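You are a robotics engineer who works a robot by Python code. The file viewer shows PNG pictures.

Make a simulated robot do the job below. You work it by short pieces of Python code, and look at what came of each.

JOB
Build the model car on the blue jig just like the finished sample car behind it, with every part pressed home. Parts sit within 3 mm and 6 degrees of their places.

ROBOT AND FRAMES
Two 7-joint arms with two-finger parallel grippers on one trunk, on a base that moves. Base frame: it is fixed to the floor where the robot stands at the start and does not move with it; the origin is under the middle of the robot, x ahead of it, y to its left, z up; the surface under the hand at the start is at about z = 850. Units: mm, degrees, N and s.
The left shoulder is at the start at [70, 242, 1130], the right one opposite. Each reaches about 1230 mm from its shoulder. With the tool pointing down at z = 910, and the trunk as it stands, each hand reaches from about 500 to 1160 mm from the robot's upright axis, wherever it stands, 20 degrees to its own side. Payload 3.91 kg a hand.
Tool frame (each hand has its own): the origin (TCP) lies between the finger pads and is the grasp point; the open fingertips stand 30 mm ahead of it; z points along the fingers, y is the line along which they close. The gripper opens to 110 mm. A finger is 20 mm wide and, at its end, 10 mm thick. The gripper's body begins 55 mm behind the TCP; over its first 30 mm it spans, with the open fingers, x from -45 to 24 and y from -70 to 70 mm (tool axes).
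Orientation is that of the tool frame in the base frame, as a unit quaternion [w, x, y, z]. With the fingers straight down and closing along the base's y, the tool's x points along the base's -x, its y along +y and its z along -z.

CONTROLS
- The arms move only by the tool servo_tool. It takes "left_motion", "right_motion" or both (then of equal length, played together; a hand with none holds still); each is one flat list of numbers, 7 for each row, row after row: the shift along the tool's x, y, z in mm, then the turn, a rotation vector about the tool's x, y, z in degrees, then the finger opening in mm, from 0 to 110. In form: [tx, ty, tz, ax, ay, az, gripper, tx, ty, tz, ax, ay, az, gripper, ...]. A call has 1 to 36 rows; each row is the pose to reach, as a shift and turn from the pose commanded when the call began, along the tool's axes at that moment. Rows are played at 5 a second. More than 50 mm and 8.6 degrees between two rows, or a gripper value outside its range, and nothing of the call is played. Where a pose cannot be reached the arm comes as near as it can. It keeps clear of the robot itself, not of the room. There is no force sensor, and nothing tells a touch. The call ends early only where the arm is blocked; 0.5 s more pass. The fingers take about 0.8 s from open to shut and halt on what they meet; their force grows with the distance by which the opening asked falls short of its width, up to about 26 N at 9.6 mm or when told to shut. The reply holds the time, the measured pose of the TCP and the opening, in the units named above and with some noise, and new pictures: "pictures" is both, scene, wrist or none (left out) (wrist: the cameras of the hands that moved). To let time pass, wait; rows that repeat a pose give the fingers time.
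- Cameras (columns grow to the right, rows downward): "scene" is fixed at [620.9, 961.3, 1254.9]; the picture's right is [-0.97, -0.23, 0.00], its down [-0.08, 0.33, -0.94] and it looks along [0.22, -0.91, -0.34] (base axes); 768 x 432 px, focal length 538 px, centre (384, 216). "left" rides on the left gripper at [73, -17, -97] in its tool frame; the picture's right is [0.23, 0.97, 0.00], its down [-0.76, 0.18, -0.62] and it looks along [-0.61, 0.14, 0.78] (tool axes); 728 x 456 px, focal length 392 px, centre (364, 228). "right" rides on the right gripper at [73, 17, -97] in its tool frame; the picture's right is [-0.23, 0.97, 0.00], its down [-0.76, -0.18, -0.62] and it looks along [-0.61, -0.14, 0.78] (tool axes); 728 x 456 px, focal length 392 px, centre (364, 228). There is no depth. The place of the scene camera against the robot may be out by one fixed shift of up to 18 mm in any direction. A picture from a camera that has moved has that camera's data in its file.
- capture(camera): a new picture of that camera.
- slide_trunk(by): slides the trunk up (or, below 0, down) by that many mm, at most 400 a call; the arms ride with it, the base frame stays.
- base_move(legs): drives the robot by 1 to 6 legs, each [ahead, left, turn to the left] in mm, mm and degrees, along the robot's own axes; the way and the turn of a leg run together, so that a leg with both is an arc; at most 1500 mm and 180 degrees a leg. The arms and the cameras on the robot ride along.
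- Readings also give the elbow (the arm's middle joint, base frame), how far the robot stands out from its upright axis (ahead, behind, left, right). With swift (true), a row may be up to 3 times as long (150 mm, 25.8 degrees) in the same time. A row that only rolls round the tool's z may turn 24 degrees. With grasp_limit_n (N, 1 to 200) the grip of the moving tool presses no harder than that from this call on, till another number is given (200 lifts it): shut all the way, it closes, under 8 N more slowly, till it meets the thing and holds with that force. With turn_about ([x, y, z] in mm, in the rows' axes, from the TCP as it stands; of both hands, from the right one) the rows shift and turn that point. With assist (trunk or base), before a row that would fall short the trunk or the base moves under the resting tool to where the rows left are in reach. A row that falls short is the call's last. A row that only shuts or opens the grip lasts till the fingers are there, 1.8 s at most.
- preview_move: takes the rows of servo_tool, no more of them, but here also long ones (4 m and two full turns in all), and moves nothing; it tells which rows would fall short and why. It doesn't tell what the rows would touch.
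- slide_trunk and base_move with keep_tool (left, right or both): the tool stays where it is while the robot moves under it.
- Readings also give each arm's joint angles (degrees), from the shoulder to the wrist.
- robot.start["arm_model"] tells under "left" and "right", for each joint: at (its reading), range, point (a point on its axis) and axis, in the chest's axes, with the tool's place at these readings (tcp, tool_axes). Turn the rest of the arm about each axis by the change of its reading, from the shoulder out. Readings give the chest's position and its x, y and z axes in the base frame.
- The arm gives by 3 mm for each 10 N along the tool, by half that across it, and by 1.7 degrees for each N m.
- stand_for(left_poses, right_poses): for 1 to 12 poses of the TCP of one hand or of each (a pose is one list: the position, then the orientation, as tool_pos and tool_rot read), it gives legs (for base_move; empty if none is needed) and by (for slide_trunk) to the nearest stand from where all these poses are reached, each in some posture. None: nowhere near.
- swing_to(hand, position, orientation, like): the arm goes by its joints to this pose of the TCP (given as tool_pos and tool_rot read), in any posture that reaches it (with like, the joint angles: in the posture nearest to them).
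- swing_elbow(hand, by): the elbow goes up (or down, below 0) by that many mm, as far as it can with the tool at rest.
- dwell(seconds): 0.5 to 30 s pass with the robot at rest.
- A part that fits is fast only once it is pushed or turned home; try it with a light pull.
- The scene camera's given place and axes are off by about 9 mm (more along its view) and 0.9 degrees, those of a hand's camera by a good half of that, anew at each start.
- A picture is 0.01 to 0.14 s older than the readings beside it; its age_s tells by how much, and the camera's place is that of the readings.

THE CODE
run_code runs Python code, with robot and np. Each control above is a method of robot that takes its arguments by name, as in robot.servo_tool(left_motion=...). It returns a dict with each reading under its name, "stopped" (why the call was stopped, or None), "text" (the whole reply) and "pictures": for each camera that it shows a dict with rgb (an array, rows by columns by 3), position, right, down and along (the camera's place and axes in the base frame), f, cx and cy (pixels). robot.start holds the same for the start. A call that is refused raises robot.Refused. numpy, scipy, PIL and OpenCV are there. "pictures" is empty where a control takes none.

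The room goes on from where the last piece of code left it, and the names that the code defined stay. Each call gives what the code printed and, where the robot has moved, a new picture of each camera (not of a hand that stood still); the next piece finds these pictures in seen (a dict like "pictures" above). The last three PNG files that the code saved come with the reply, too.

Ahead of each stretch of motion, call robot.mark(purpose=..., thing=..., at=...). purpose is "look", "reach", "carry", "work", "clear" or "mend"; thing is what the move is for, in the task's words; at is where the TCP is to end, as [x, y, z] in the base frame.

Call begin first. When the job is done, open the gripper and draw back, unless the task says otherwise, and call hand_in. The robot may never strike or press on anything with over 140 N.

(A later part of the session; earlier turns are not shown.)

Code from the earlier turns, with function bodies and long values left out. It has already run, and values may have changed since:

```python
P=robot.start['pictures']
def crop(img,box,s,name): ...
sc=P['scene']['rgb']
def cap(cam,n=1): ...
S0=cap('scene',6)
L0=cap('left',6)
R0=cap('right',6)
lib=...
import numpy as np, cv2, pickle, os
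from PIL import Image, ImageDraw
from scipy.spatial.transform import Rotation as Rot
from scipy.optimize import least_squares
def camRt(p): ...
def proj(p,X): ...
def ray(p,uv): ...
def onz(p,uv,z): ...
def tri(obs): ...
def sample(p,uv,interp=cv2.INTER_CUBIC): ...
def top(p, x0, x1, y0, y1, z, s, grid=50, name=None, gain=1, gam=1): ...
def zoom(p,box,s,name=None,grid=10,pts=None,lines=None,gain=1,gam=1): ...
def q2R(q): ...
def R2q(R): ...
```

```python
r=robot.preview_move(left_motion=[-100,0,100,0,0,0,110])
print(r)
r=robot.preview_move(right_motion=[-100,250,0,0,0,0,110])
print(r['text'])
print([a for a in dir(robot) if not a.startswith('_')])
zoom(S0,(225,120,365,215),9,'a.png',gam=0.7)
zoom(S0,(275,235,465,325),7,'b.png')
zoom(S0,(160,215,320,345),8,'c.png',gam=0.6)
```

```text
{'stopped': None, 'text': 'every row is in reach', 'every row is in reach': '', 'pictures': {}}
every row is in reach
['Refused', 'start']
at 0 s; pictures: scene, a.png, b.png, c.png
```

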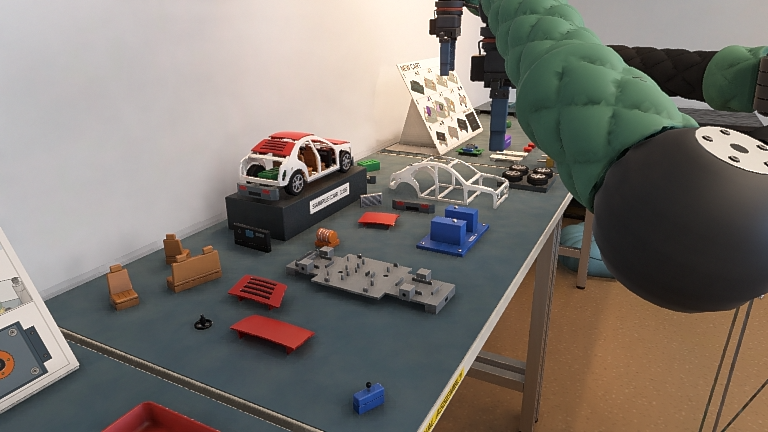

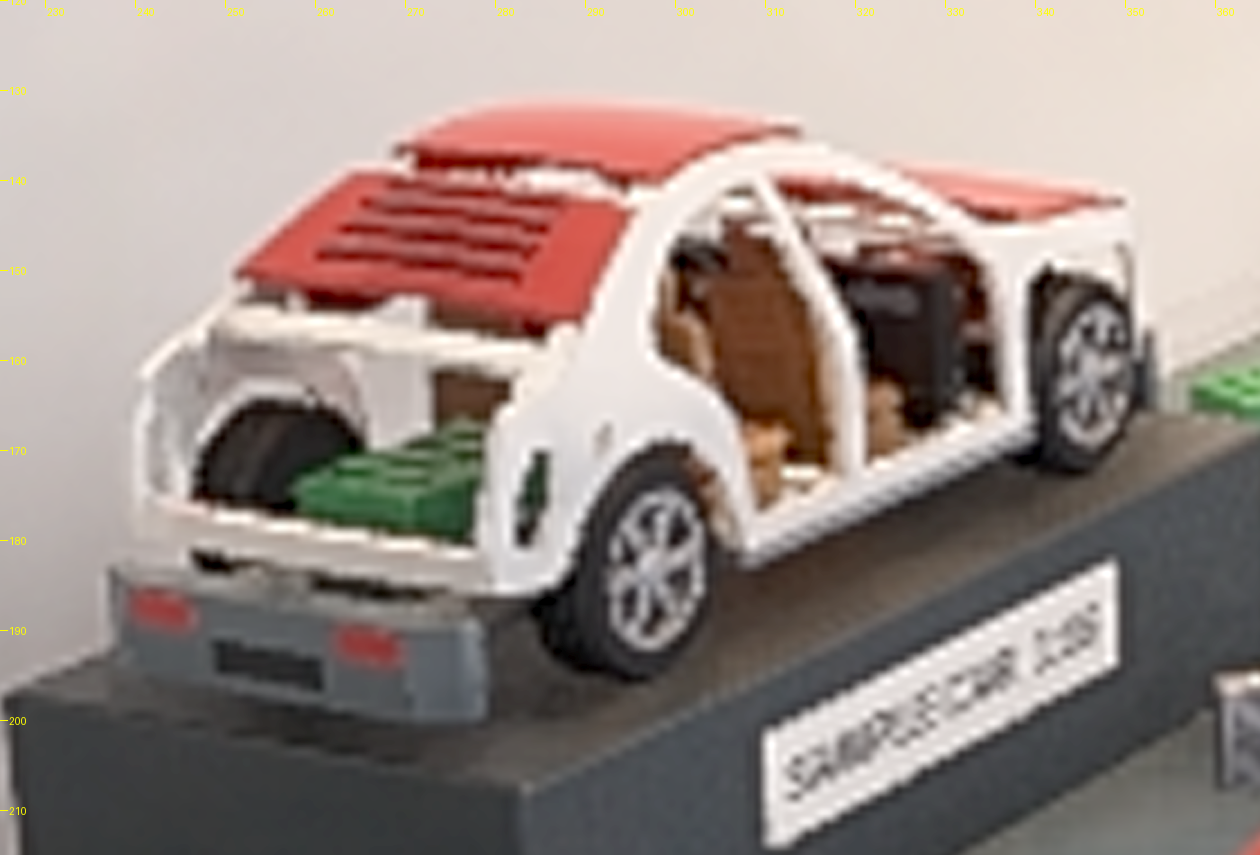

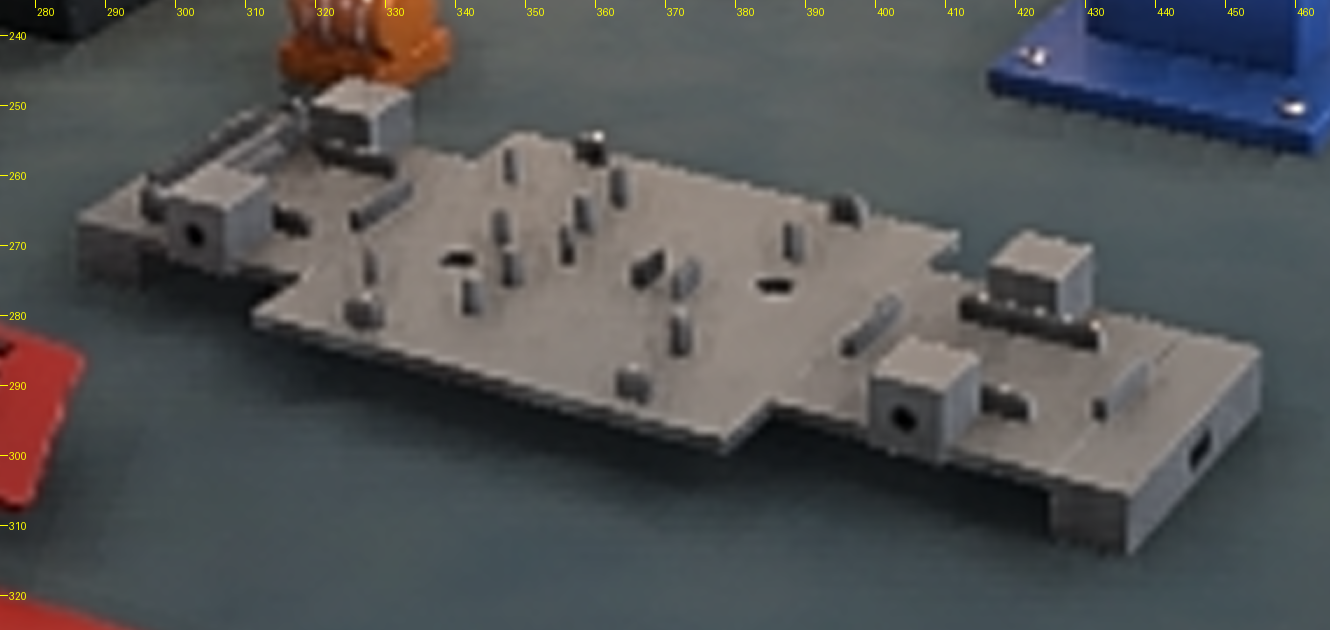

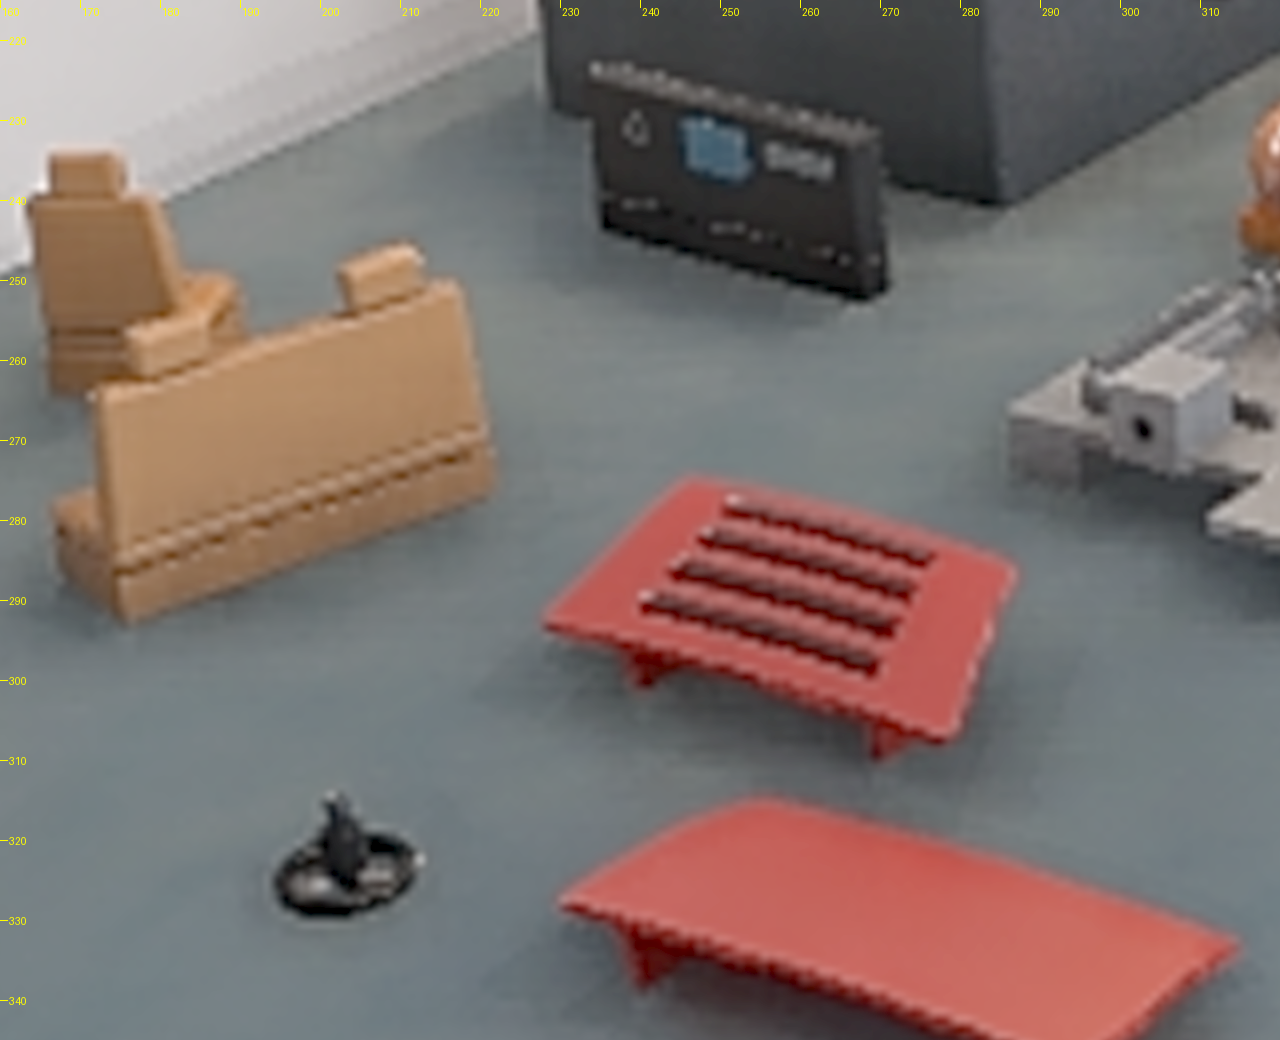

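```python
lib2 = r'''
from scipy.spatial.transform import Slerp
def Rz(a): return Rot.from_euler('z',a,degrees=True).as_matrix()
def Ry(a): return Rot.from_euler('y',a,degrees=True).as_matrix()
def Rx(a): return Rot.from_euler('x',a,degrees=True).as_matrix()
RD=np.diag([-1.,1,-1])
def ori(yaw,tilt=0,roll=0):
    # yaw: heading the camera looks to; tilt>0: fingers lean toward that heading
    return Rz(yaw)@Ry(-tilt)@Rx(roll)@RD
def ypr(R):
    e=Rot.from_matrix(R@RD).as_euler('ZYX',degrees=True); return np.array([e[0],-e[1],e[2]])
def ang(Ra,Rb): return np.degrees(Rot.from_matrix(Ra.T@Rb).magnitude())
AM=robot.start['arm_model']
def fk(hand,q,full=False):
    m=AM[hand]; R=np.eye(3); t=np.zeros(3); pts=[]
    for i in range(7):
        a=np.array(m['axis'][i]);a=a/np.linalg.norm(a); p=np.array(m['point'][i])
        pts.append(R@p+t)
        Ri=Rot.from_rotvec(a*np.radians(q[i]-m['at'][i])).as_matrix()
        t=R@(p-Ri@p)+t; R=R@Ri
    P=R@np.array(m['tcp'])+t; RR=R@np.array(m['tool_axes']).T
    return (P,RR,np.array(pts)) if full else (P,RR)
def chest():
    return np.array(ST['chest position']),np.array(ST['chest axes']).T
def ik(hand,pos,R,q0=None,shift=(0,0,0),w=0.02):
    c,C=chest(); c=c+np.array(shift)
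    pc=C.T@(np.array(pos)-c)-np.array([8,-1.5,-6]); Rc=C.T@R
    rg=np.array(AM[hand]['range'])
    q0=np.array(ST[hand+'_joint angles'] if q0 is None else q0,float); q0=np.clip(q0,rg[:,0]+.01,rg[:,1]-.01)
    def f(q):
        P,RR=fk(hand,q)
        return np.r_[P-pc,Rot.from_matrix(Rc.T@RR).as_rotvec()*300,w*(q-q0)]
    s=least_squares(f,q0,bounds=(rg[:,0],rg[:,1]))
    P,RR,pts=fk(hand,s.x,True)
    return s.x,np.linalg.norm(s.fun[:6]),pts@C.T+c
def meas(hand,r=None):
    r=ST if r is None else r
    return np.array(r[hand+'_tool_pos'],float),q2R(r[hand+'_tool_rot'])
def path(p0,R0,g0,wps,v=45,w=8.0,blend=25,ease=True):
    # wps: list of (pos,R,grip); corners are rounded; returns list of (pos,R,grip) rows
    K=[(np.array(p0,float),R0,g0)]
    for x in wps:
        K.append((np.array(x[0],float) if x[0] is not None else K[-1][0],x[1] if x[1] is not None else K[-1][1],x[2] if x[2] is not None else K[-1][2]))
    vs=[(x[3] if len(x)>3 else v) for x in wps]
    T=[0]
    for i in range(len(K)-1):
        T.append(T[-1]+max(np.linalg.norm(K[i+1][0]-K[i][0])/vs[i],ang(K[i][1],K[i+1][1])/w,abs(K[i+1][2]-K[i][2])/40,1e-3))
    T=np.array(T); sl=Slerp(T,Rot.from_matrix([k[1] for k in K])); Pk=np.array([k[0] for k in K])
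    def lin(t): return np.array([np.interp(t,T,Pk[:,j]) for j in range(3)])
    def at(t):
        p=lin(t)
        for i in range(1,len(K)-1):
            va=np.linalg.norm(Pk[i]-Pk[i-1])/(T[i]-T[i-1])+1e-6; vb=np.linalg.norm(Pk[i+1]-Pk[i])/(T[i+1]-T[i])+1e-6
            ha=min(blend/va,(T[i]-T[i-1])/2); hb=min(blend/vb,(T[i+1]-T[i])/2)
            if blend>0 and T[i]-ha<t<T[i]+hb:
                s=(t-T[i]+ha)/(ha+hb); p=(1-s)**2*lin(T[i]-ha)+2*s*(1-s)*Pk[i]+s*s*lin(T[i]+hb)
        return p,sl(np.clip(t,0,T[-1])).as_matrix(),float(np.interp(t,T,[k[2] for k in K]))
    L=T[-1]
    for extra in range(0,12):
        if ease and L>1.5:
            n=int(np.ceil(L+1))+extra; wt=np.ones(n); wt[0]=wt[-1]=0.5
        else:
            n=max(1,int(np.ceil(L-1e-6)))+extra; wt=np.ones(n)
        ts=np.cumsum(wt)/wt.sum()*L
        rows=[at(t) for t in ts]; pr=[K[0]]+rows
        if all(np.linalg.norm(a[0]-b[0])<49.5 and ang(a[1],b[1])<8.5 for a,b in zip(pr,pr[1:])): break
    return rows
def flat(hand,rows):
    p0,R0,g0=CMD[hand]; out=[]
    for p,R,g in rows:
        out+=list(R0.T@(p-p0))+list(Rot.from_matrix(R0.T@R).as_rotvec(degrees=True))+[float(np.clip(g,0,110))]
    return [round(float(x),3) for x in out]
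def plan(hand,wps,**k):
    return path(*CMD[hand],wps,**k)
def prev(hand,wps,**k):
    rows=plan(hand,wps,**k)
    st=max(1,int(np.ceil(len(rows)/36)))
    rr=rows[::-1][::st][::-1]
    return len(rows),robot.preview_move(**{hand+'_motion':flat(hand,rr)})['text']
def upd(r):
    for k,v in r.items():
        if k not in('pictures','text'): ST[k]=v
    LOG.append(({k:v for k,v in r.items() if k!='pictures'},{h:tuple(CMD[h]) for h in CMD}))
def report(hands):
    for h in hands:
        p,R=meas(h); c=CMD[h]
        print(h,'at',np.round(p,1),'ypr',np.round(ypr(R),2),'w',ST[h+'_gripper_width'],'| meas-cmd',np.round(p-c[0],2),np.round(Rot.from_matrix(R@c[1].T).as_rotvec(degrees=True),2),'q',ST[h+'_joint angles'])
def play(rows,quiet=False,**kw):
    # rows: dict hand -> rows
    n=max(len(x) for x in rows.values())
    rows={h:list(x)+[x[-1]]*(n-len(x)) for h,x in rows.items()}
    i=0
    while i<n:
        m=n-i if n-i<=36 else (36 if n-i>44 else (n-i)//2)
        r=robot.servo_tool(**{h+'_motion':flat(h,x[i:i+m]) for h,x in rows.items()},**kw)
        for h,x in rows.items(): CMD[h]=list(x[i+m-1])
        upd(r); i+=m
        if r['stopped']:
            print('STOPPED',r['stopped']); print(r['text'])
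            for h in rows: CMD[h][0],CMD[h][1]=meas(h)
            break
    if not quiet: report(rows.keys())
    return r
def go(hand,wps,kw={},quiet=False,**k):
    return play({hand:plan(hand,wps,**k)},quiet=quiet,**kw)
def grip(hand,g,**kw):
    return play({hand:[(CMD[hand][0],CMD[hand][1],g)]},**kw)
def mark(purpose,thing,at): robot.mark(purpose=purpose,thing=thing,at=[round(float(x),1) for x in at])
def snap(cam,name):
    p=dict(robot.capture(camera=cam)['pictures'][cam]); p['cam']=cam; p['name']=name
    if cam!='scene':
        p['tcp']=meas(cam); p['cmd']=tuple(CMD[cam]); p['w']=ST[cam+'_gripper_width']
    p['st']=dict(ST); p['raw']={k:p[k] for k in('position','right','down','along','f')}
    V[name]=p
    pickle.dump(p,open('views/%s.pkl'%name,'wb'))
    if 'apply_cal' in globals(): apply_cal(p)
    return p
'''
open('lib2.py','w').write(lib2); exec(lib2)
os.makedirs('views',exist_ok=True)
ST={k:v for k,v in robot.start.items() if k not in('pictures','text','arm_model')}
LOG=[];V={}
CMD={'left':[np.array([625.,140,1105.3]),ori(0),110.],'right':[np.array([766.,-386.3,1151.1]),ori(0),110.]}
for c,n in(('scene','S0'),('left','L0'),('right','R0')): snap(c,n)
for pos,y,t in [((900,-240,1090),30,0),((930,-125,1050),-13,0),((930,-125,1030),-13,20),((980,-260,1060),60,0)]:
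    q,e,pts=ik('right',pos,ori(y,t)); print(pos,y,t,np.round(q),round(e,1),np.round(pts[3]),prev('right',[(pos,ori(y,t),110)]))
```

```text
(900, -240, 1090) 30 0 [  87.   37.  -68.   82.  -95.  109. -166.] 0.0 [ 525. -538. 1123.] (6, 'every row is in reach')
(930, -125, 1050) -13 0 [  86.   26.  -70.   76.  -98.  107. -120.] 0.0 [ 570. -451. 1107.] (9, 'every row is in reach')
(930, -125, 1030) -13 20 [  84.   30.  -71.   87. -115.   97. -115.] 0.0 [ 554. -485. 1087.] (9, 'every row is in reach')
(980, -260, 1060) 60 0 [ 100.   37.  -94.   84.  -90.   90. -172.] 143.1 [ 516. -542. 1209.] (9, 'right hand would fall short: row 5, 6, 7, 8, 9 (row 5: joint 7 at its end (1 is at the shoulder); short by 10.0 mm and 2.0 degrees; another posture of the arm reaches the last pose; with assist the robot looks for a place from which the rows are in reach)')
at 0 s; pictures: scene
```

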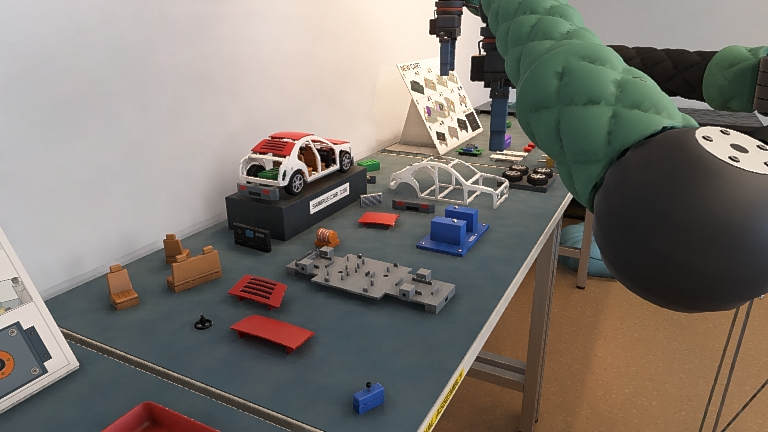

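```python
CAMT={'left':np.array([73.,-17,-97]),'right':np.array([73.,17,-97])}
def viewpose(hand,target,yaw,tilt,dist,uv=(370,150)):
    R=ori(yaw,tilt)
    p=V['L0' if hand=='left' else 'R0']
    t,d=ray(p,uv); dt=ori(0).T@d
    cam=np.array(target)-R@dt*dist
    return cam-R@CAMT[hand],R
pA,RA=viewpose('right',(1015,-180,960),33,20,280)
print(pA,prev('right',[(pA,RA,110)]),ik('right',pA,RA)[:2])
mark('look','sample car',pA)
go('right',[(pA,RA,110)])
p=snap('right','R1')
print({k:p[k] for k in('position','right','down','along')})
zoom(p,(150,0,600,320),3,'a.png',grid=50)
```

```text
[ 925.51684823 -228.24064697 1084.9031113 ] (7, 'every row is in reach') (array([  83.48391058,   40.19576697,  -64.6748114 ,   87.23867171,
       -100.37616712,   91.12308305, -169.00078977]), np.float64(0.0038884095835204796))
right at [ 923.9 -227.8 1085.8] ypr [33.19 20.01 -0.2 ] w 109.8 | meas-cmd [-1.62  0.44  0.9 ] [-0.15 -0.11  0.12] q [89.9, 42.3, -74.2, 88.1, -95.5, 85.9, -168.0]
{'position': array([ 827.6, -269.9, 1151.6]), 'right': array([-0.3519,  0.933 ,  0.0751]), 'down': array([0.5162, 0.1265, 0.8471]), 'along': array([ 0.7809,  0.3369, -0.5262])}
at 3 s; pictures: scene, right, a.png
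```

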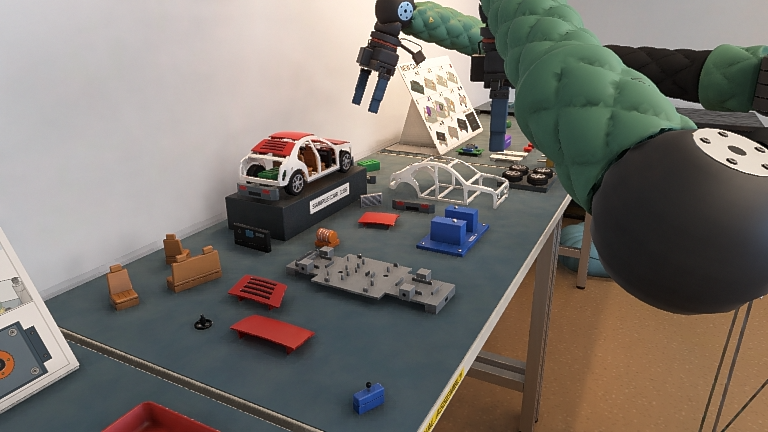

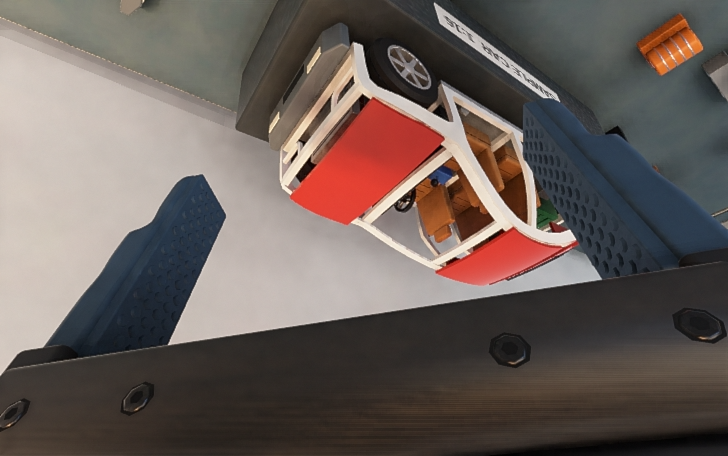

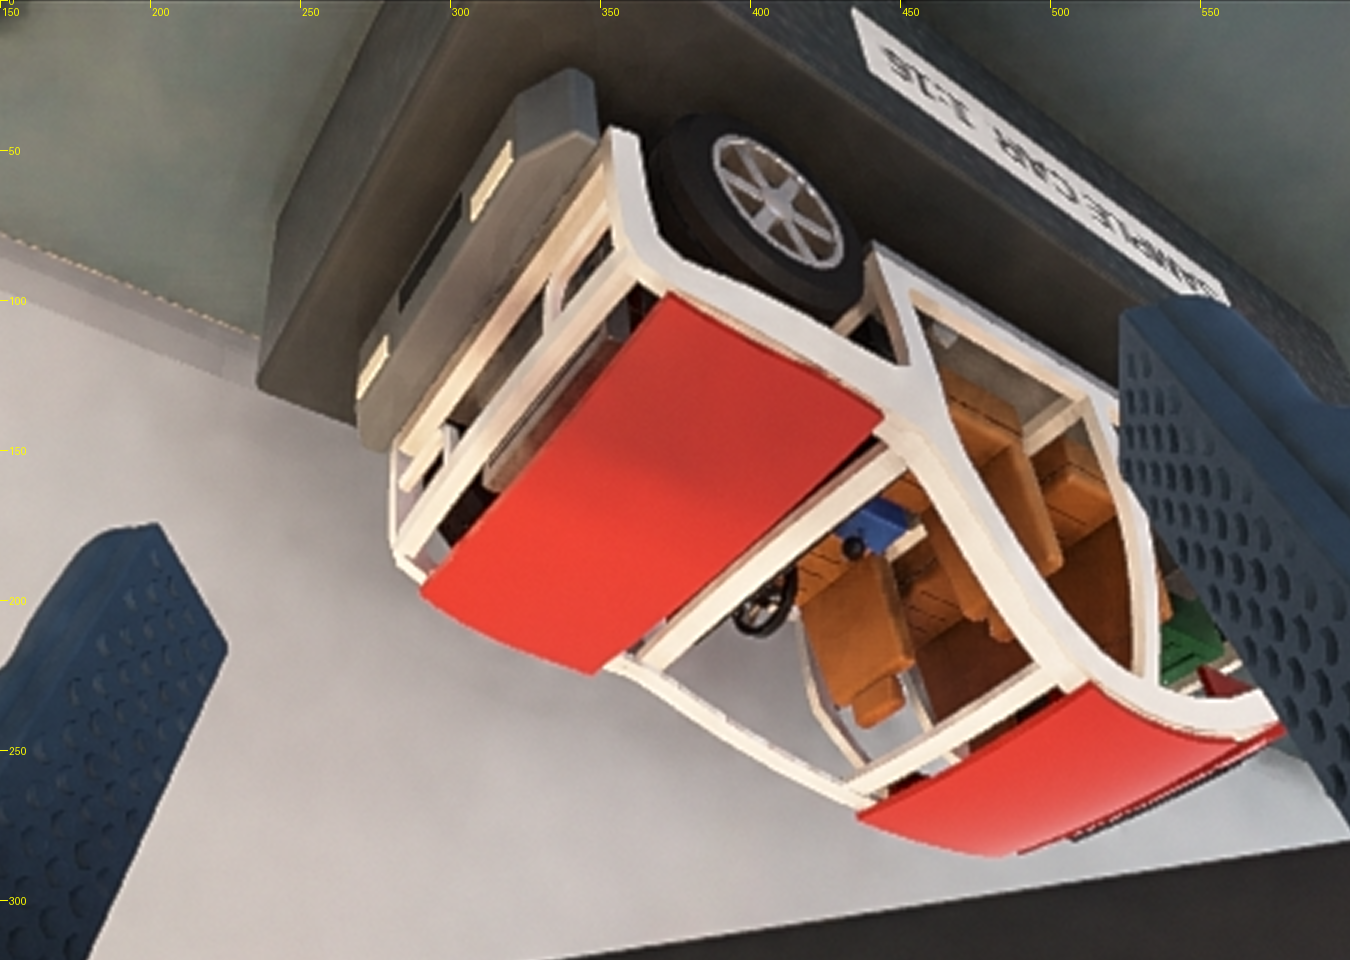

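```python
lib3=r'''
def virt(p,target,span,size=900,up=(0,0,1),aspect=1.0):
    # upright virtual camera at the same place, aimed at target; span = mm across the picture at the target
    R,t=camRt(p); a=np.array(target,float)-t; D=np.linalg.norm(a); a/=D
    rt=np.cross(a,np.array(up,float)); rt/=np.linalg.norm(rt); dn=np.cross(a,rt)
    W=size;H=int(size*aspect); f=W*D/span
    q={'position':t,'right':rt,'down':dn,'along':a,'f':f,'cx':W/2,'cy':H/2}
    uv=np.stack(np.meshgrid(np.arange(W)+.5,np.arange(H)+.5),-1)
    _,d=ray(q,uv); q['rgb']=sample(p,proj(p,t+d*100)); q['src']=p
    return q
def show(q,name=None,pts=None,lines=None,gain=1,gam=1,grid=100):
    return zoom(q,(0,0,q['rgb'].shape[1],q['rgb'].shape[0]),1,name,grid=grid,pts=pts,lines=lines,gain=gain,gam=gam)
def tile(ims,name,cols=2):
    w=max(i.width for i in ims);h=max(i.height for i in ims); rows=(len(ims)+cols-1)//cols
    I=Image.new('RGB',(w*cols,h*rows))
    for k,i in enumerate(ims): I.paste(i,((k%cols)*w,(k//cols)*h))
    I.save(name)
def relcam(p):
    P,R=p['tcp']; Rc,t=camRt(p['raw']); return np.round(R.T@(t-P),2),np.round(Rc@R,4)
'''
open('lib3.py','w').write(lib3); exec(lib3)
print(LOG[-1][0]['text'])
for n in('L0','R0','R1'): print(n,*relcam(V[n]))
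pB,RB=viewpose('right',(1035,-90,950),-5,30,265)
print(pB,prev('right',[(pB,RB,110)]),ik('right',pB,RB)[:2])
mark('look','sample car',pB)
go('right',[(pB,RB,110)])
p=snap('right','R2')
print(*relcam(p))
show(virt(V['R1'],(1025,-150,960),280,1300,aspect=.75),'a.png',gam=.7)
show(virt(V['R2'],(1035,-90,960),330,1500,aspect=.6),'b.png',gam=.7)
```

```text
time_s: 2.5
left_tool_pos: [626.3, 141.5, 1105.7]
left_tool_rot: [-0.001, 0.0, 1.0, 0.001]
left_gripper_width: 110.1
left_joint angles: [88.6, 44.1, -67.6, 120.9, -79.9, 108.8, -101.7]
left_elbow: [483.2, 593.3, 1132.9]
right_tool_pos: [923.9, -227.8, 1085.8]
right_tool_rot: [0.167, -0.281, 0.944, 0.048]
right_gripper_width: 109.8
right_joint angles: [89.9, 42.3, -74.2, 88.1, -95.5, 85.9, -168.0]
right_elbow: [494.7, -581.4, 1137.9]
right joints allow a turn about the tool's z of: [340.0, 0.0]
trunk travel left (down, up): [-575.0, 365.0]
robot x, y, heading: [-0.6, -1.4, -0.1]
stands out: [975.0, 270.0, 685.0, 674.0]
chest position: [12.4, -0.7, 1127.7]
chest axes: [[0.9999, 0.0001, -0.0103], [-0.0001, 1.0, 0.0003], [0.0103, -0.0003, 0.9999]]
L0 [ 73.29 -19.21 -96.29] [[ 2.277e-01  9.737e-01  8.000e-04]
 [-7.601e-01  1.783e-01 -6.248e-01]
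 [-6.086e-01  1.417e-01  7.808e-01]]
R0 [ 73.76  14.45 -96.35] [[-2.307e-01  9.730e-01 -1.000e-04]
 [-7.608e-01 -1.804e-01 -6.234e-01]
 [-6.066e-01 -1.438e-01  7.819e-01]]
R1 [ 74.87  17.15 -97.35] [[-2.289e-01  9.735e-01  1.000e-04]
 [-7.608e-01 -1.788e-01 -6.238e-01]
 [-6.073e-01 -1.428e-01  7.816e-01]]
[ 927.03995373  -73.60444423 1047.21948862] (6, 'every row is in reach') (array([  87.51195778,   29.48092234,  -76.80595536,   91.64306491,
       -119.22487894,   89.19139026, -116.0020718 ]), np.float64(0.005898071572269849))
right at [ 925.3  -74.4 1048.1] ypr [-5.220e+00  3.016e+01 -2.000e-02] w 109.8 | meas-cmd [-1.74 -0.8   0.88] [-0.03 -0.16 -0.23] q [89.7, 30.3, -79.8, 92.5, -118.0, 87.4, -114.5]
[ 73.74  15.19 -97.32] [[-2.262e-01  9.741e-01  2.000e-04]
 [-7.616e-01 -1.767e-01 -6.235e-01]
 [-6.073e-01 -1.412e-01  7.818e-01]]
at 5 s; pictures: scene, right, a.png, b.png
```

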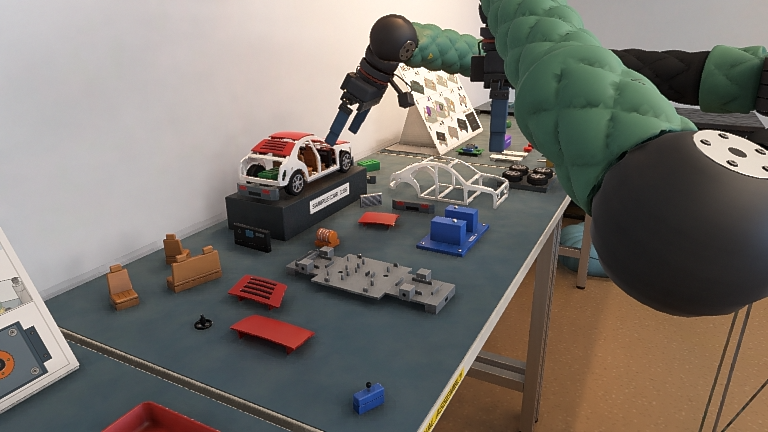

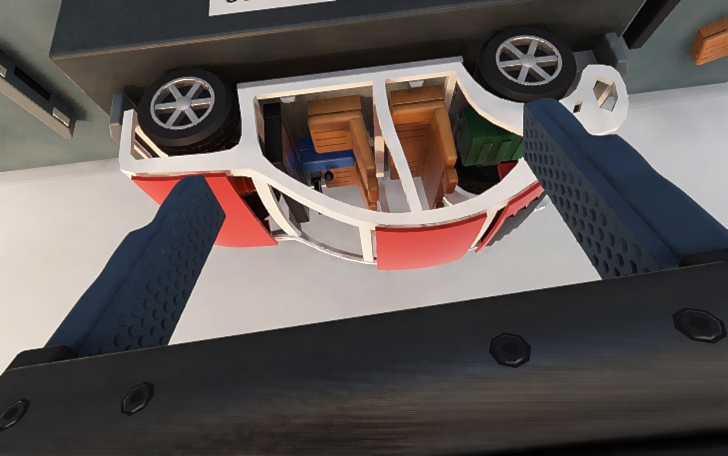

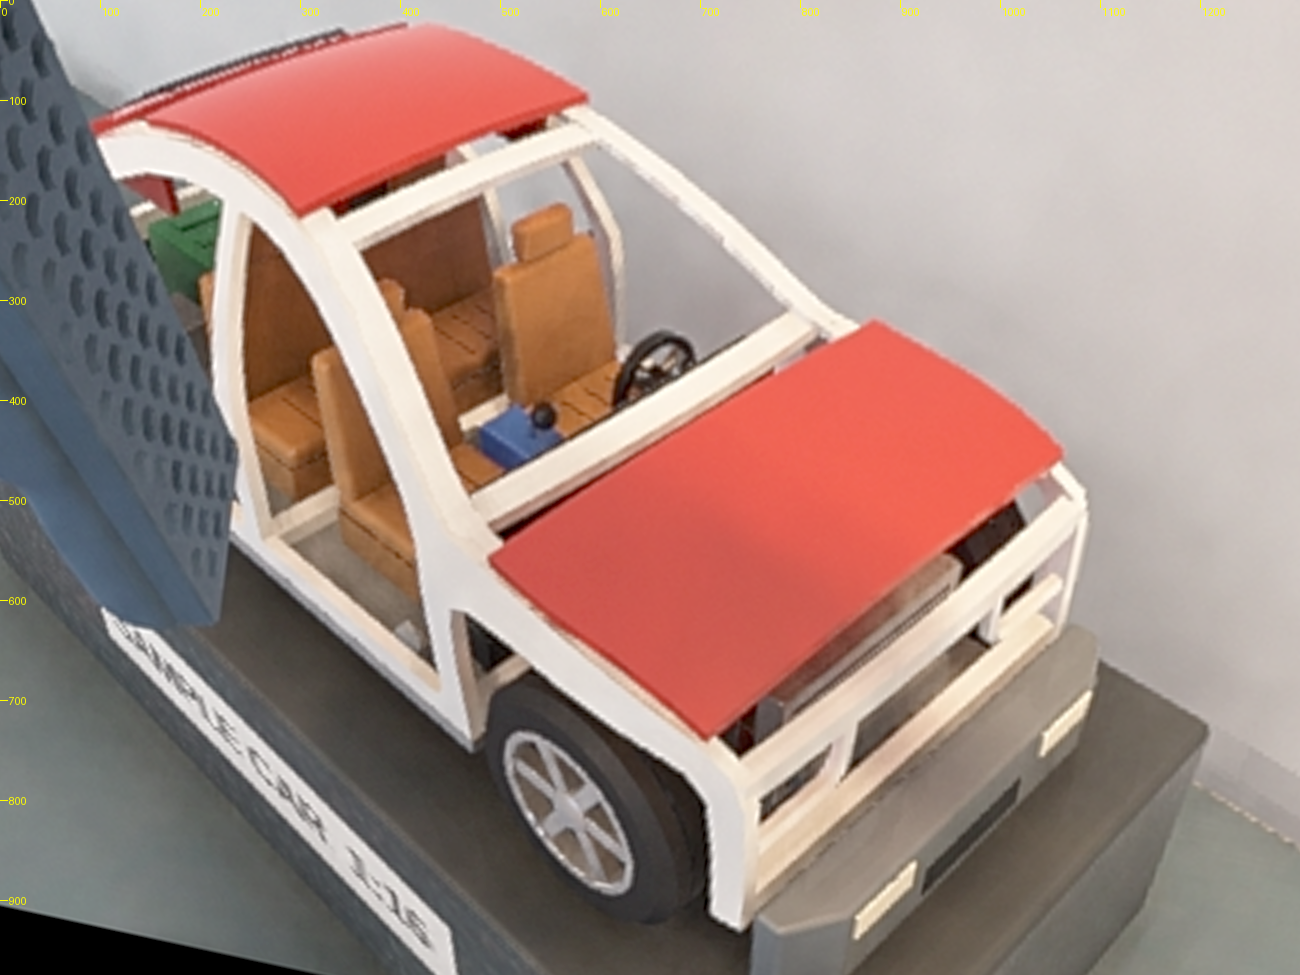

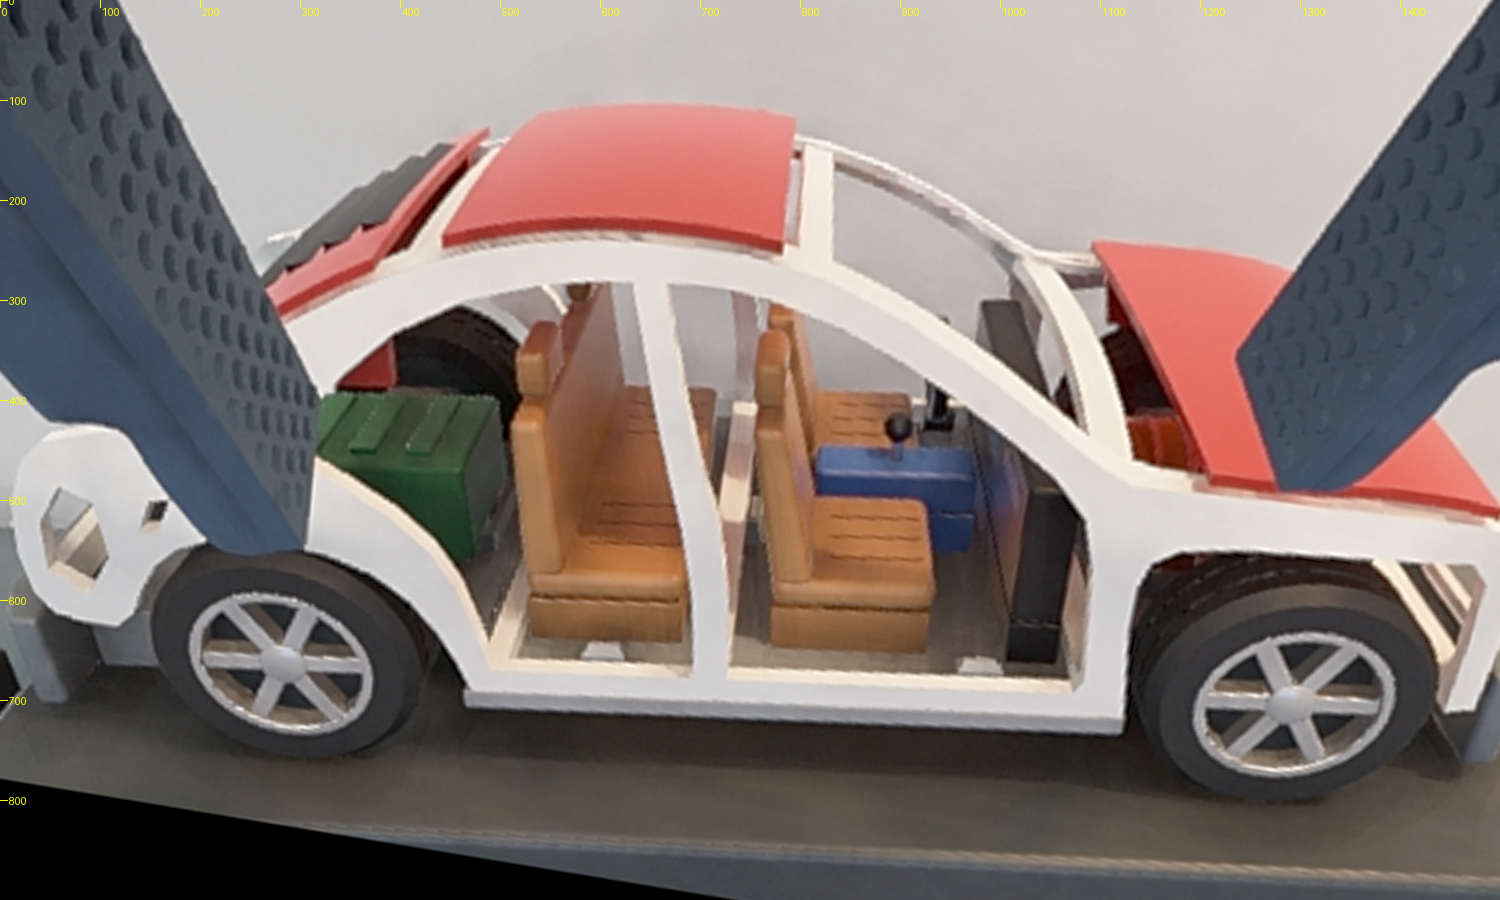

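```python
for n in('L0','R0','R1','R2'):
    p=V[n]; P,R,_=p['cmd']; Rc,t=camRt(p['raw']); print(n,np.round(R.T@(t-P),2),np.round(Rc@R,4).tolist())
for i in range(3):
    q=robot.capture(camera='right')['pictures']['right']; print(q['position'],q['along'],q['age_s'],q['rgb'].astype(int).sum())
q=robot.capture(camera='left')['pictures']['left']; print(q['position'],q['along'],q['right'],q['age_s'])
print(LOG[-1][0]['text'])
show(virt(V['R2'],(1035,-110,950),110,1200,aspect=.8),'a.png',gam=.6)
show(virt(V['R1'],(1050,-125,965),80,1000,aspect=.8),'b.png',gam=.6)
show(virt(V['R1'],(915,70,865),90,900,aspect=.8),'c.png',gam=.8)
```

```text
L0 [ 73.2 -19.3 -96.4] [[0.2277, 0.9737, -0.0016], [-0.7614, 0.177, -0.6237], [-0.607, 0.1433, 0.7817]]
R0 [ 73.6  14.3 -96.5] [[-0.2288, 0.9735, 0.0004], [-0.7624, -0.1789, -0.6219], [-0.6053, -0.1426, 0.7831]]
R1 [ 75.68  18.39 -98.52] [[-0.2259, 0.9742, 0.0023], [-0.7613, -0.175, -0.6244], [-0.6078, -0.1428, 0.7811]]
R2 [ 74.96  14.7  -98.68] [[-0.2294, 0.9733, 0.0017], [-0.7593, -0.1778, -0.626], [-0.609, -0.1449, 0.7798]]
[ 814.5  -49.  1095.2] [ 0.9012 -0.2243 -0.3709] 0.021 87091604
[ 814.5  -49.  1095.2] [ 0.9012 -0.2243 -0.3709] 0.021 84438061
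[ 814.5  -49.  1095.2] [ 0.9012 -0.2243 -0.3709] 0.021 91353161
[ 552.   123.5 1203.1] [ 0.6057  0.143  -0.7828] [-0.2281  0.9736  0.0014] 0.046
time_s: 4.8
left_tool_pos: [626.4, 142.6, 1104.4]
left_tool_rot: [-0.001, 0.0, 1.0, 0.0]
left_gripper_width: 110.1
left_joint angles: [88.7, 44.1, -67.5, 121.0, -79.9, 108.8, -101.7]
left_elbow: [482.3, 593.5, 1136.9]
right_tool_pos: [925.3, -74.4, 1048.1]
right_tool_rot: [0.26, 0.044, 0.965, -0.012]
right_gripper_width: 109.8
right_joint angles: [89.7, 30.3, -79.8, 92.5, -118.0, 87.4, -114.5]
right_elbow: [553.1, -485.2, 1132.6]
right joints allow a turn about the tool's z of: [320.0, -60.0]
trunk travel left (down, up): [-575.0, 365.0]
robot x, y, heading: [-0.6, -1.4, -0.1]
stands out: [955.0, 270.0, 686.0, 571.0]
chest position: [10.1, 1.1, 1127.6]
chest axes: [[0.9999, 0.0001, -0.0106], [-0.0001, 1.0, -0.0008], [0.0106, 0.0008, 0.9999]]
at 5 s; pictures: a.png, b.png, c.png
```

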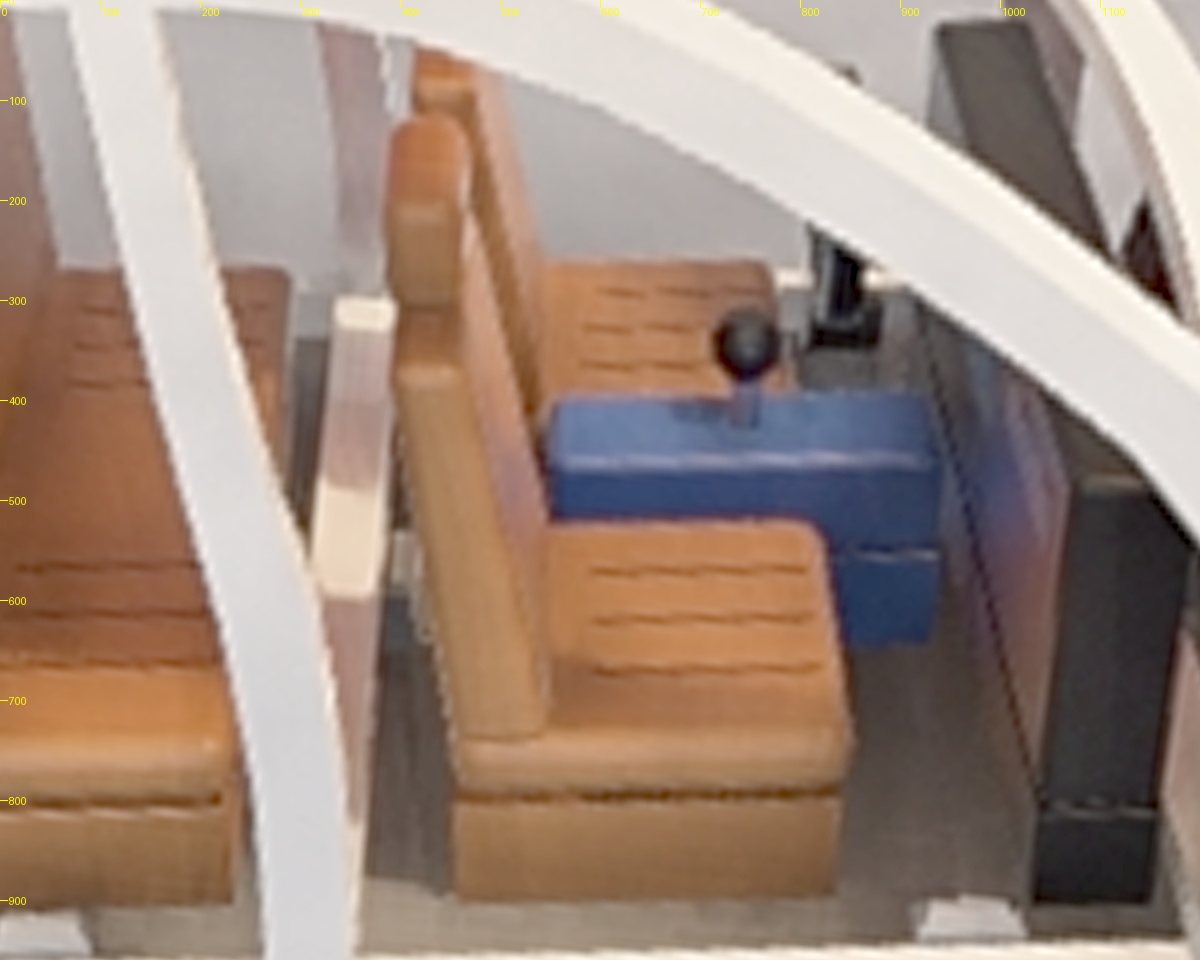

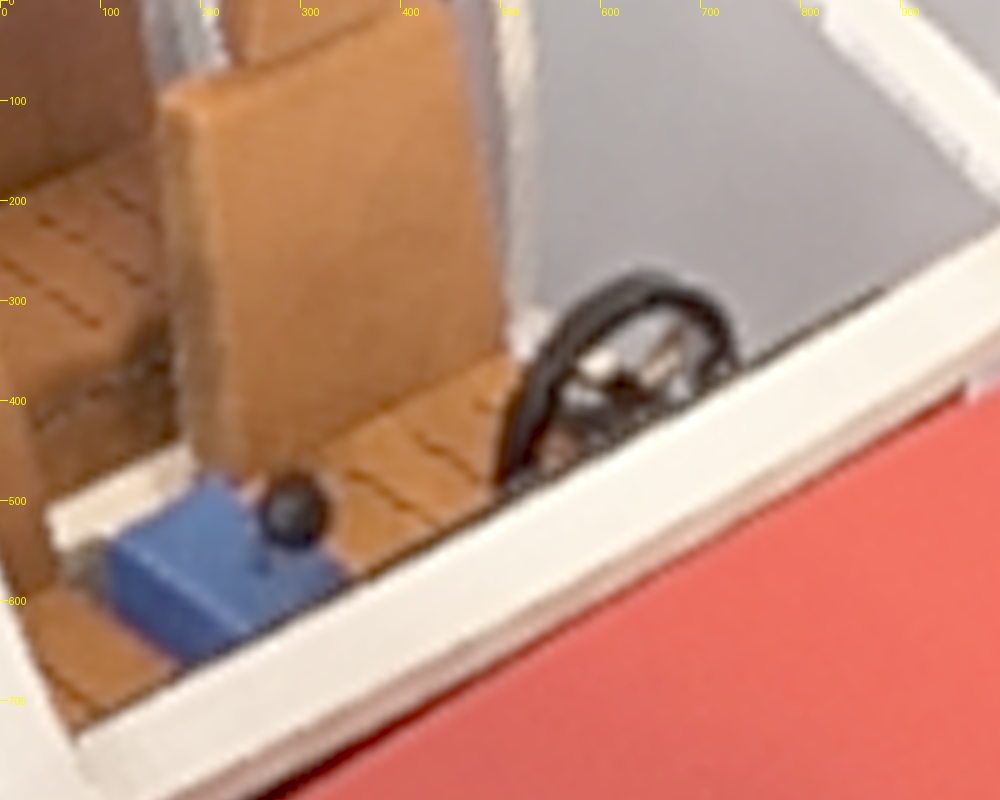

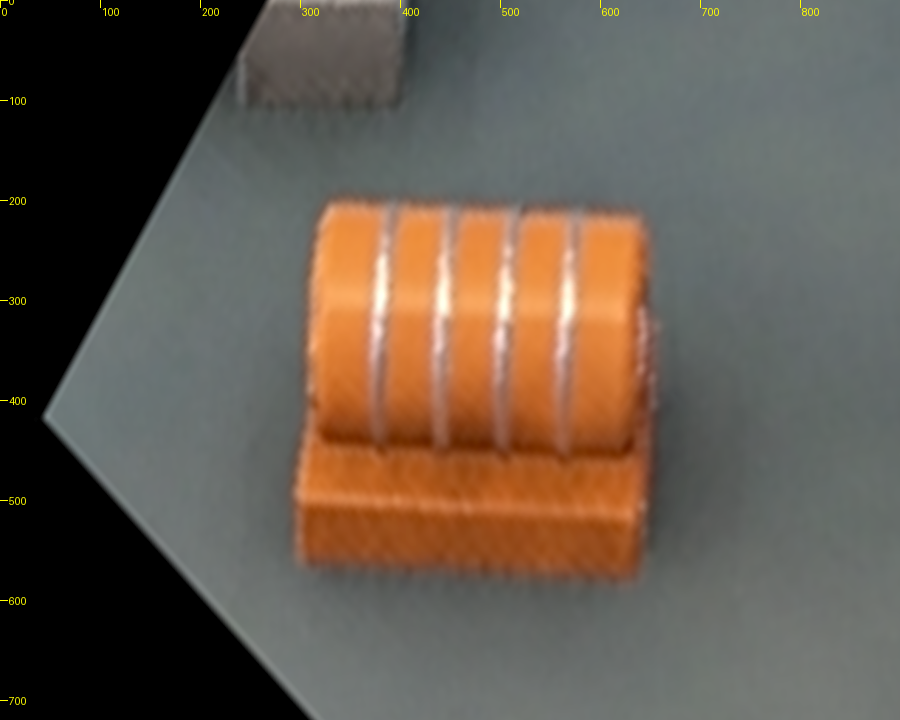

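```python
lib3b=r'''
def snap(cam,name,n=4):
    ims=[]
    for i in range(n):
        p=dict(robot.capture(camera=cam)['pictures'][cam]); ims.append(p['rgb'].astype(np.float32))
    p['rgb']=np.clip(np.mean(ims,0)+.5,0,255).astype(np.uint8)
    p['cam']=cam; p['name']=name
    if cam!='scene':
        p['tcp']=meas(cam); p['cmd']=tuple(CMD[cam]); p['w']=ST[cam+'_gripper_width']
    p['st']=dict(ST); p['raw']={k:p[k] for k in('position','right','down','along','f')}
    V[name]=p
    pickle.dump(p,open('views/%s.pkl'%name,'wb'))
    if 'apply_cal' in globals(): apply_cal(p)
    return p
'''
open('lib3.py','a').write(lib3b); exec(lib3b)
import time
t=time.time(); p=snap('right','R2',12); print(time.time()-t)
V['L0']['rgb']=L0['rgb'];V['R0']['rgb']=R0['rgb'];V['S0']['rgb']=S0['rgb']
zoom(p,(130,60,300,260),6,'a.png',gam=.5,gain=1.3)
zoom(V['R1'],(270,60,420,210),7,'b.png',gam=.5,gain=1.3)
```

```text
6.288018226623535
at 5 s; pictures: a.png, b.png
```

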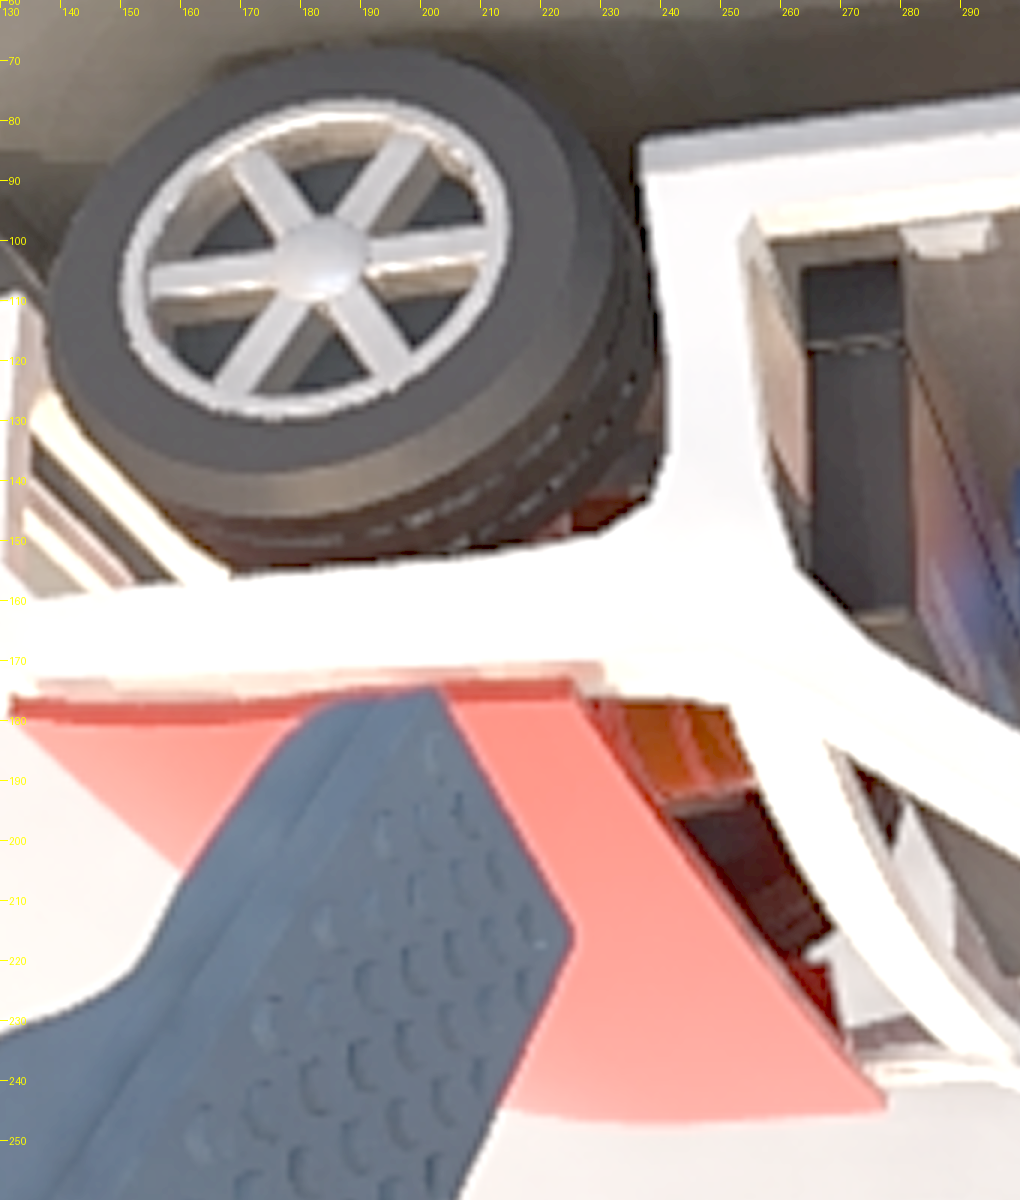

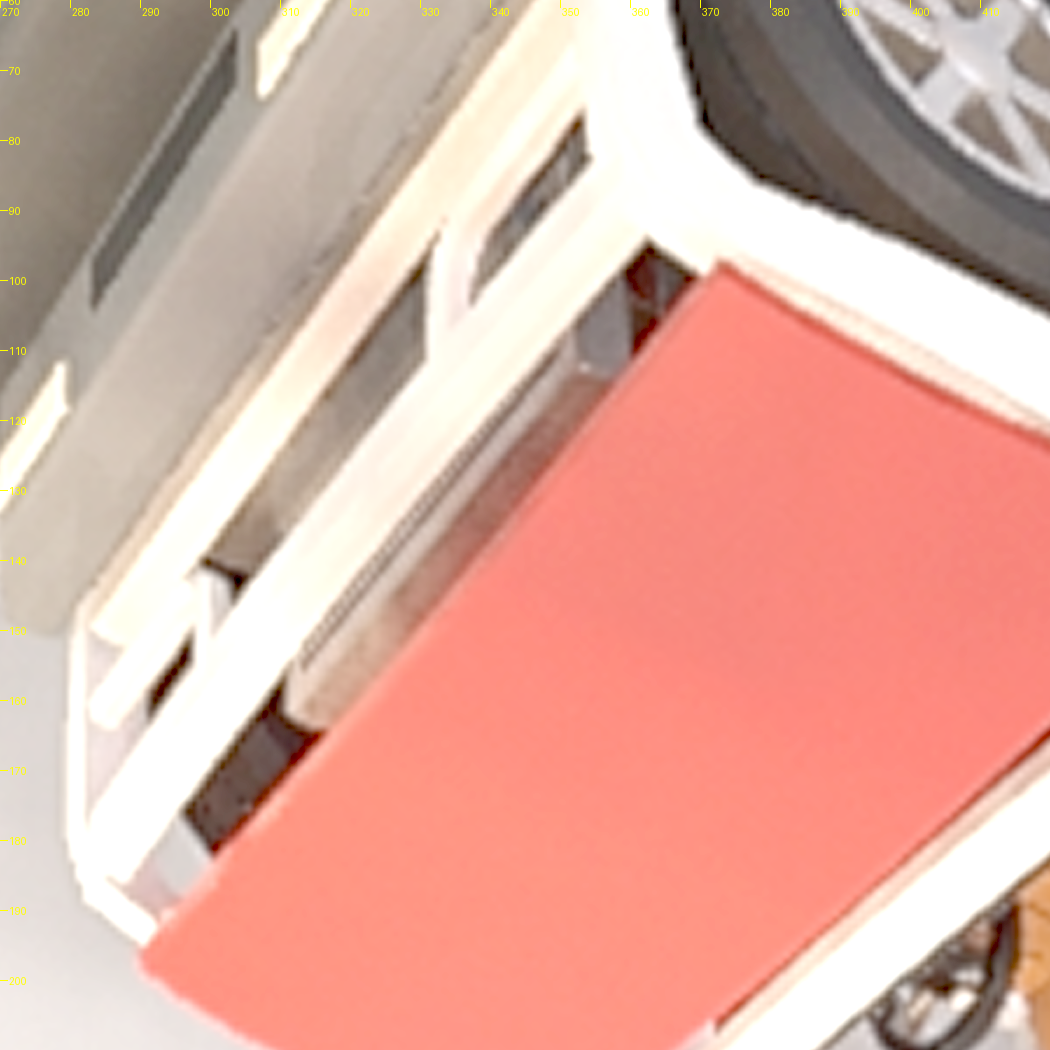

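```python
R1,R2=V['R1'],V['R2']
for nm,a,b in [('roof FR',(514,227.7),(376.3,230.5)),('roof FL',(435.5,272.5),(377.5,270.5)),('hood RR',(445,139.3),(225.5,176)),('hood FR',(372.7,97.5),(131.7,179)),('hood RL',(347.5,225),(277.7,244.5)),('hub',(408.5,67.5),(183,103))]:
    print(nm,*tri([(R1,a),(R2,b)]))
```

```text
roof FR [ 996.62290154  -88.35542611 1022.19759619] [[0.2, 1.2], [-0.7, -1.4]]
roof FL [1069.75118445 -106.95584024 1022.43894619] [[0.2, 1.0], [-0.5, -1.0]]
hood RR [ 963.94527755 -154.36426762  989.81358575] [[-0.0, 0.3], [-0.2, -0.3]]
hood FR [ 954.12250326 -203.60825897  982.80195835] [[-0.0, 1.2], [-0.9, -1.0]]
hood RL [1067.08873618 -180.18385587  989.47902359] [[-0.0, -0.1], [0.0, 0.0]]
hub [ 955.26936102 -175.64228624  943.29565424] [[-0.0, 0.2], [-0.2, -0.2]]
at 5 s; pictures: none, as the robot has not moved
```

```python
RC=ori(-13,-3); pC=np.array([958,-138,1190.])-RC@CAMT['right']
w=[((955,-92,1085),ori(-8,18),110),(pC,RC,110)]
print(pC,prev('right',w),ik('right',pC,RC)[:2])
if 'every' in prev('right',w)[1]:
    mark('look','sample car',pC)
    go('right',w)
    p=snap('right','R3',10)
    show(virt(p,(1030,-110,980),330,1500,up=(1,-.235,0),aspect=.55),'a.png',gam=.7)
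    show(virt(p,(1018,-160,960),70,900,up=(1,-.235,0)),'b.png',gam=.5,gain=1.3)
```

```text
[1020.26089182 -169.82122931 1089.31241032] (6, 'every row is in reach') (array([  92.07704987,   19.71506103,  -72.42152965,   51.90836524,
        -97.69289884,  107.55321773, -135.21272493]), np.float64(0.00849504050943335))
right at [1018.9 -168.9 1089.6] ypr [-1.287e+01 -3.110e+00 -1.000e-02] w 109.8 | meas-cmd [-1.36  0.92  0.29] [0.02 0.11 0.13] q [93.7, 20.9, -76.0, 53.9, -94.3, 106.1, -134.0]
at 6 s; pictures: scene, right, a.png, b.png
```

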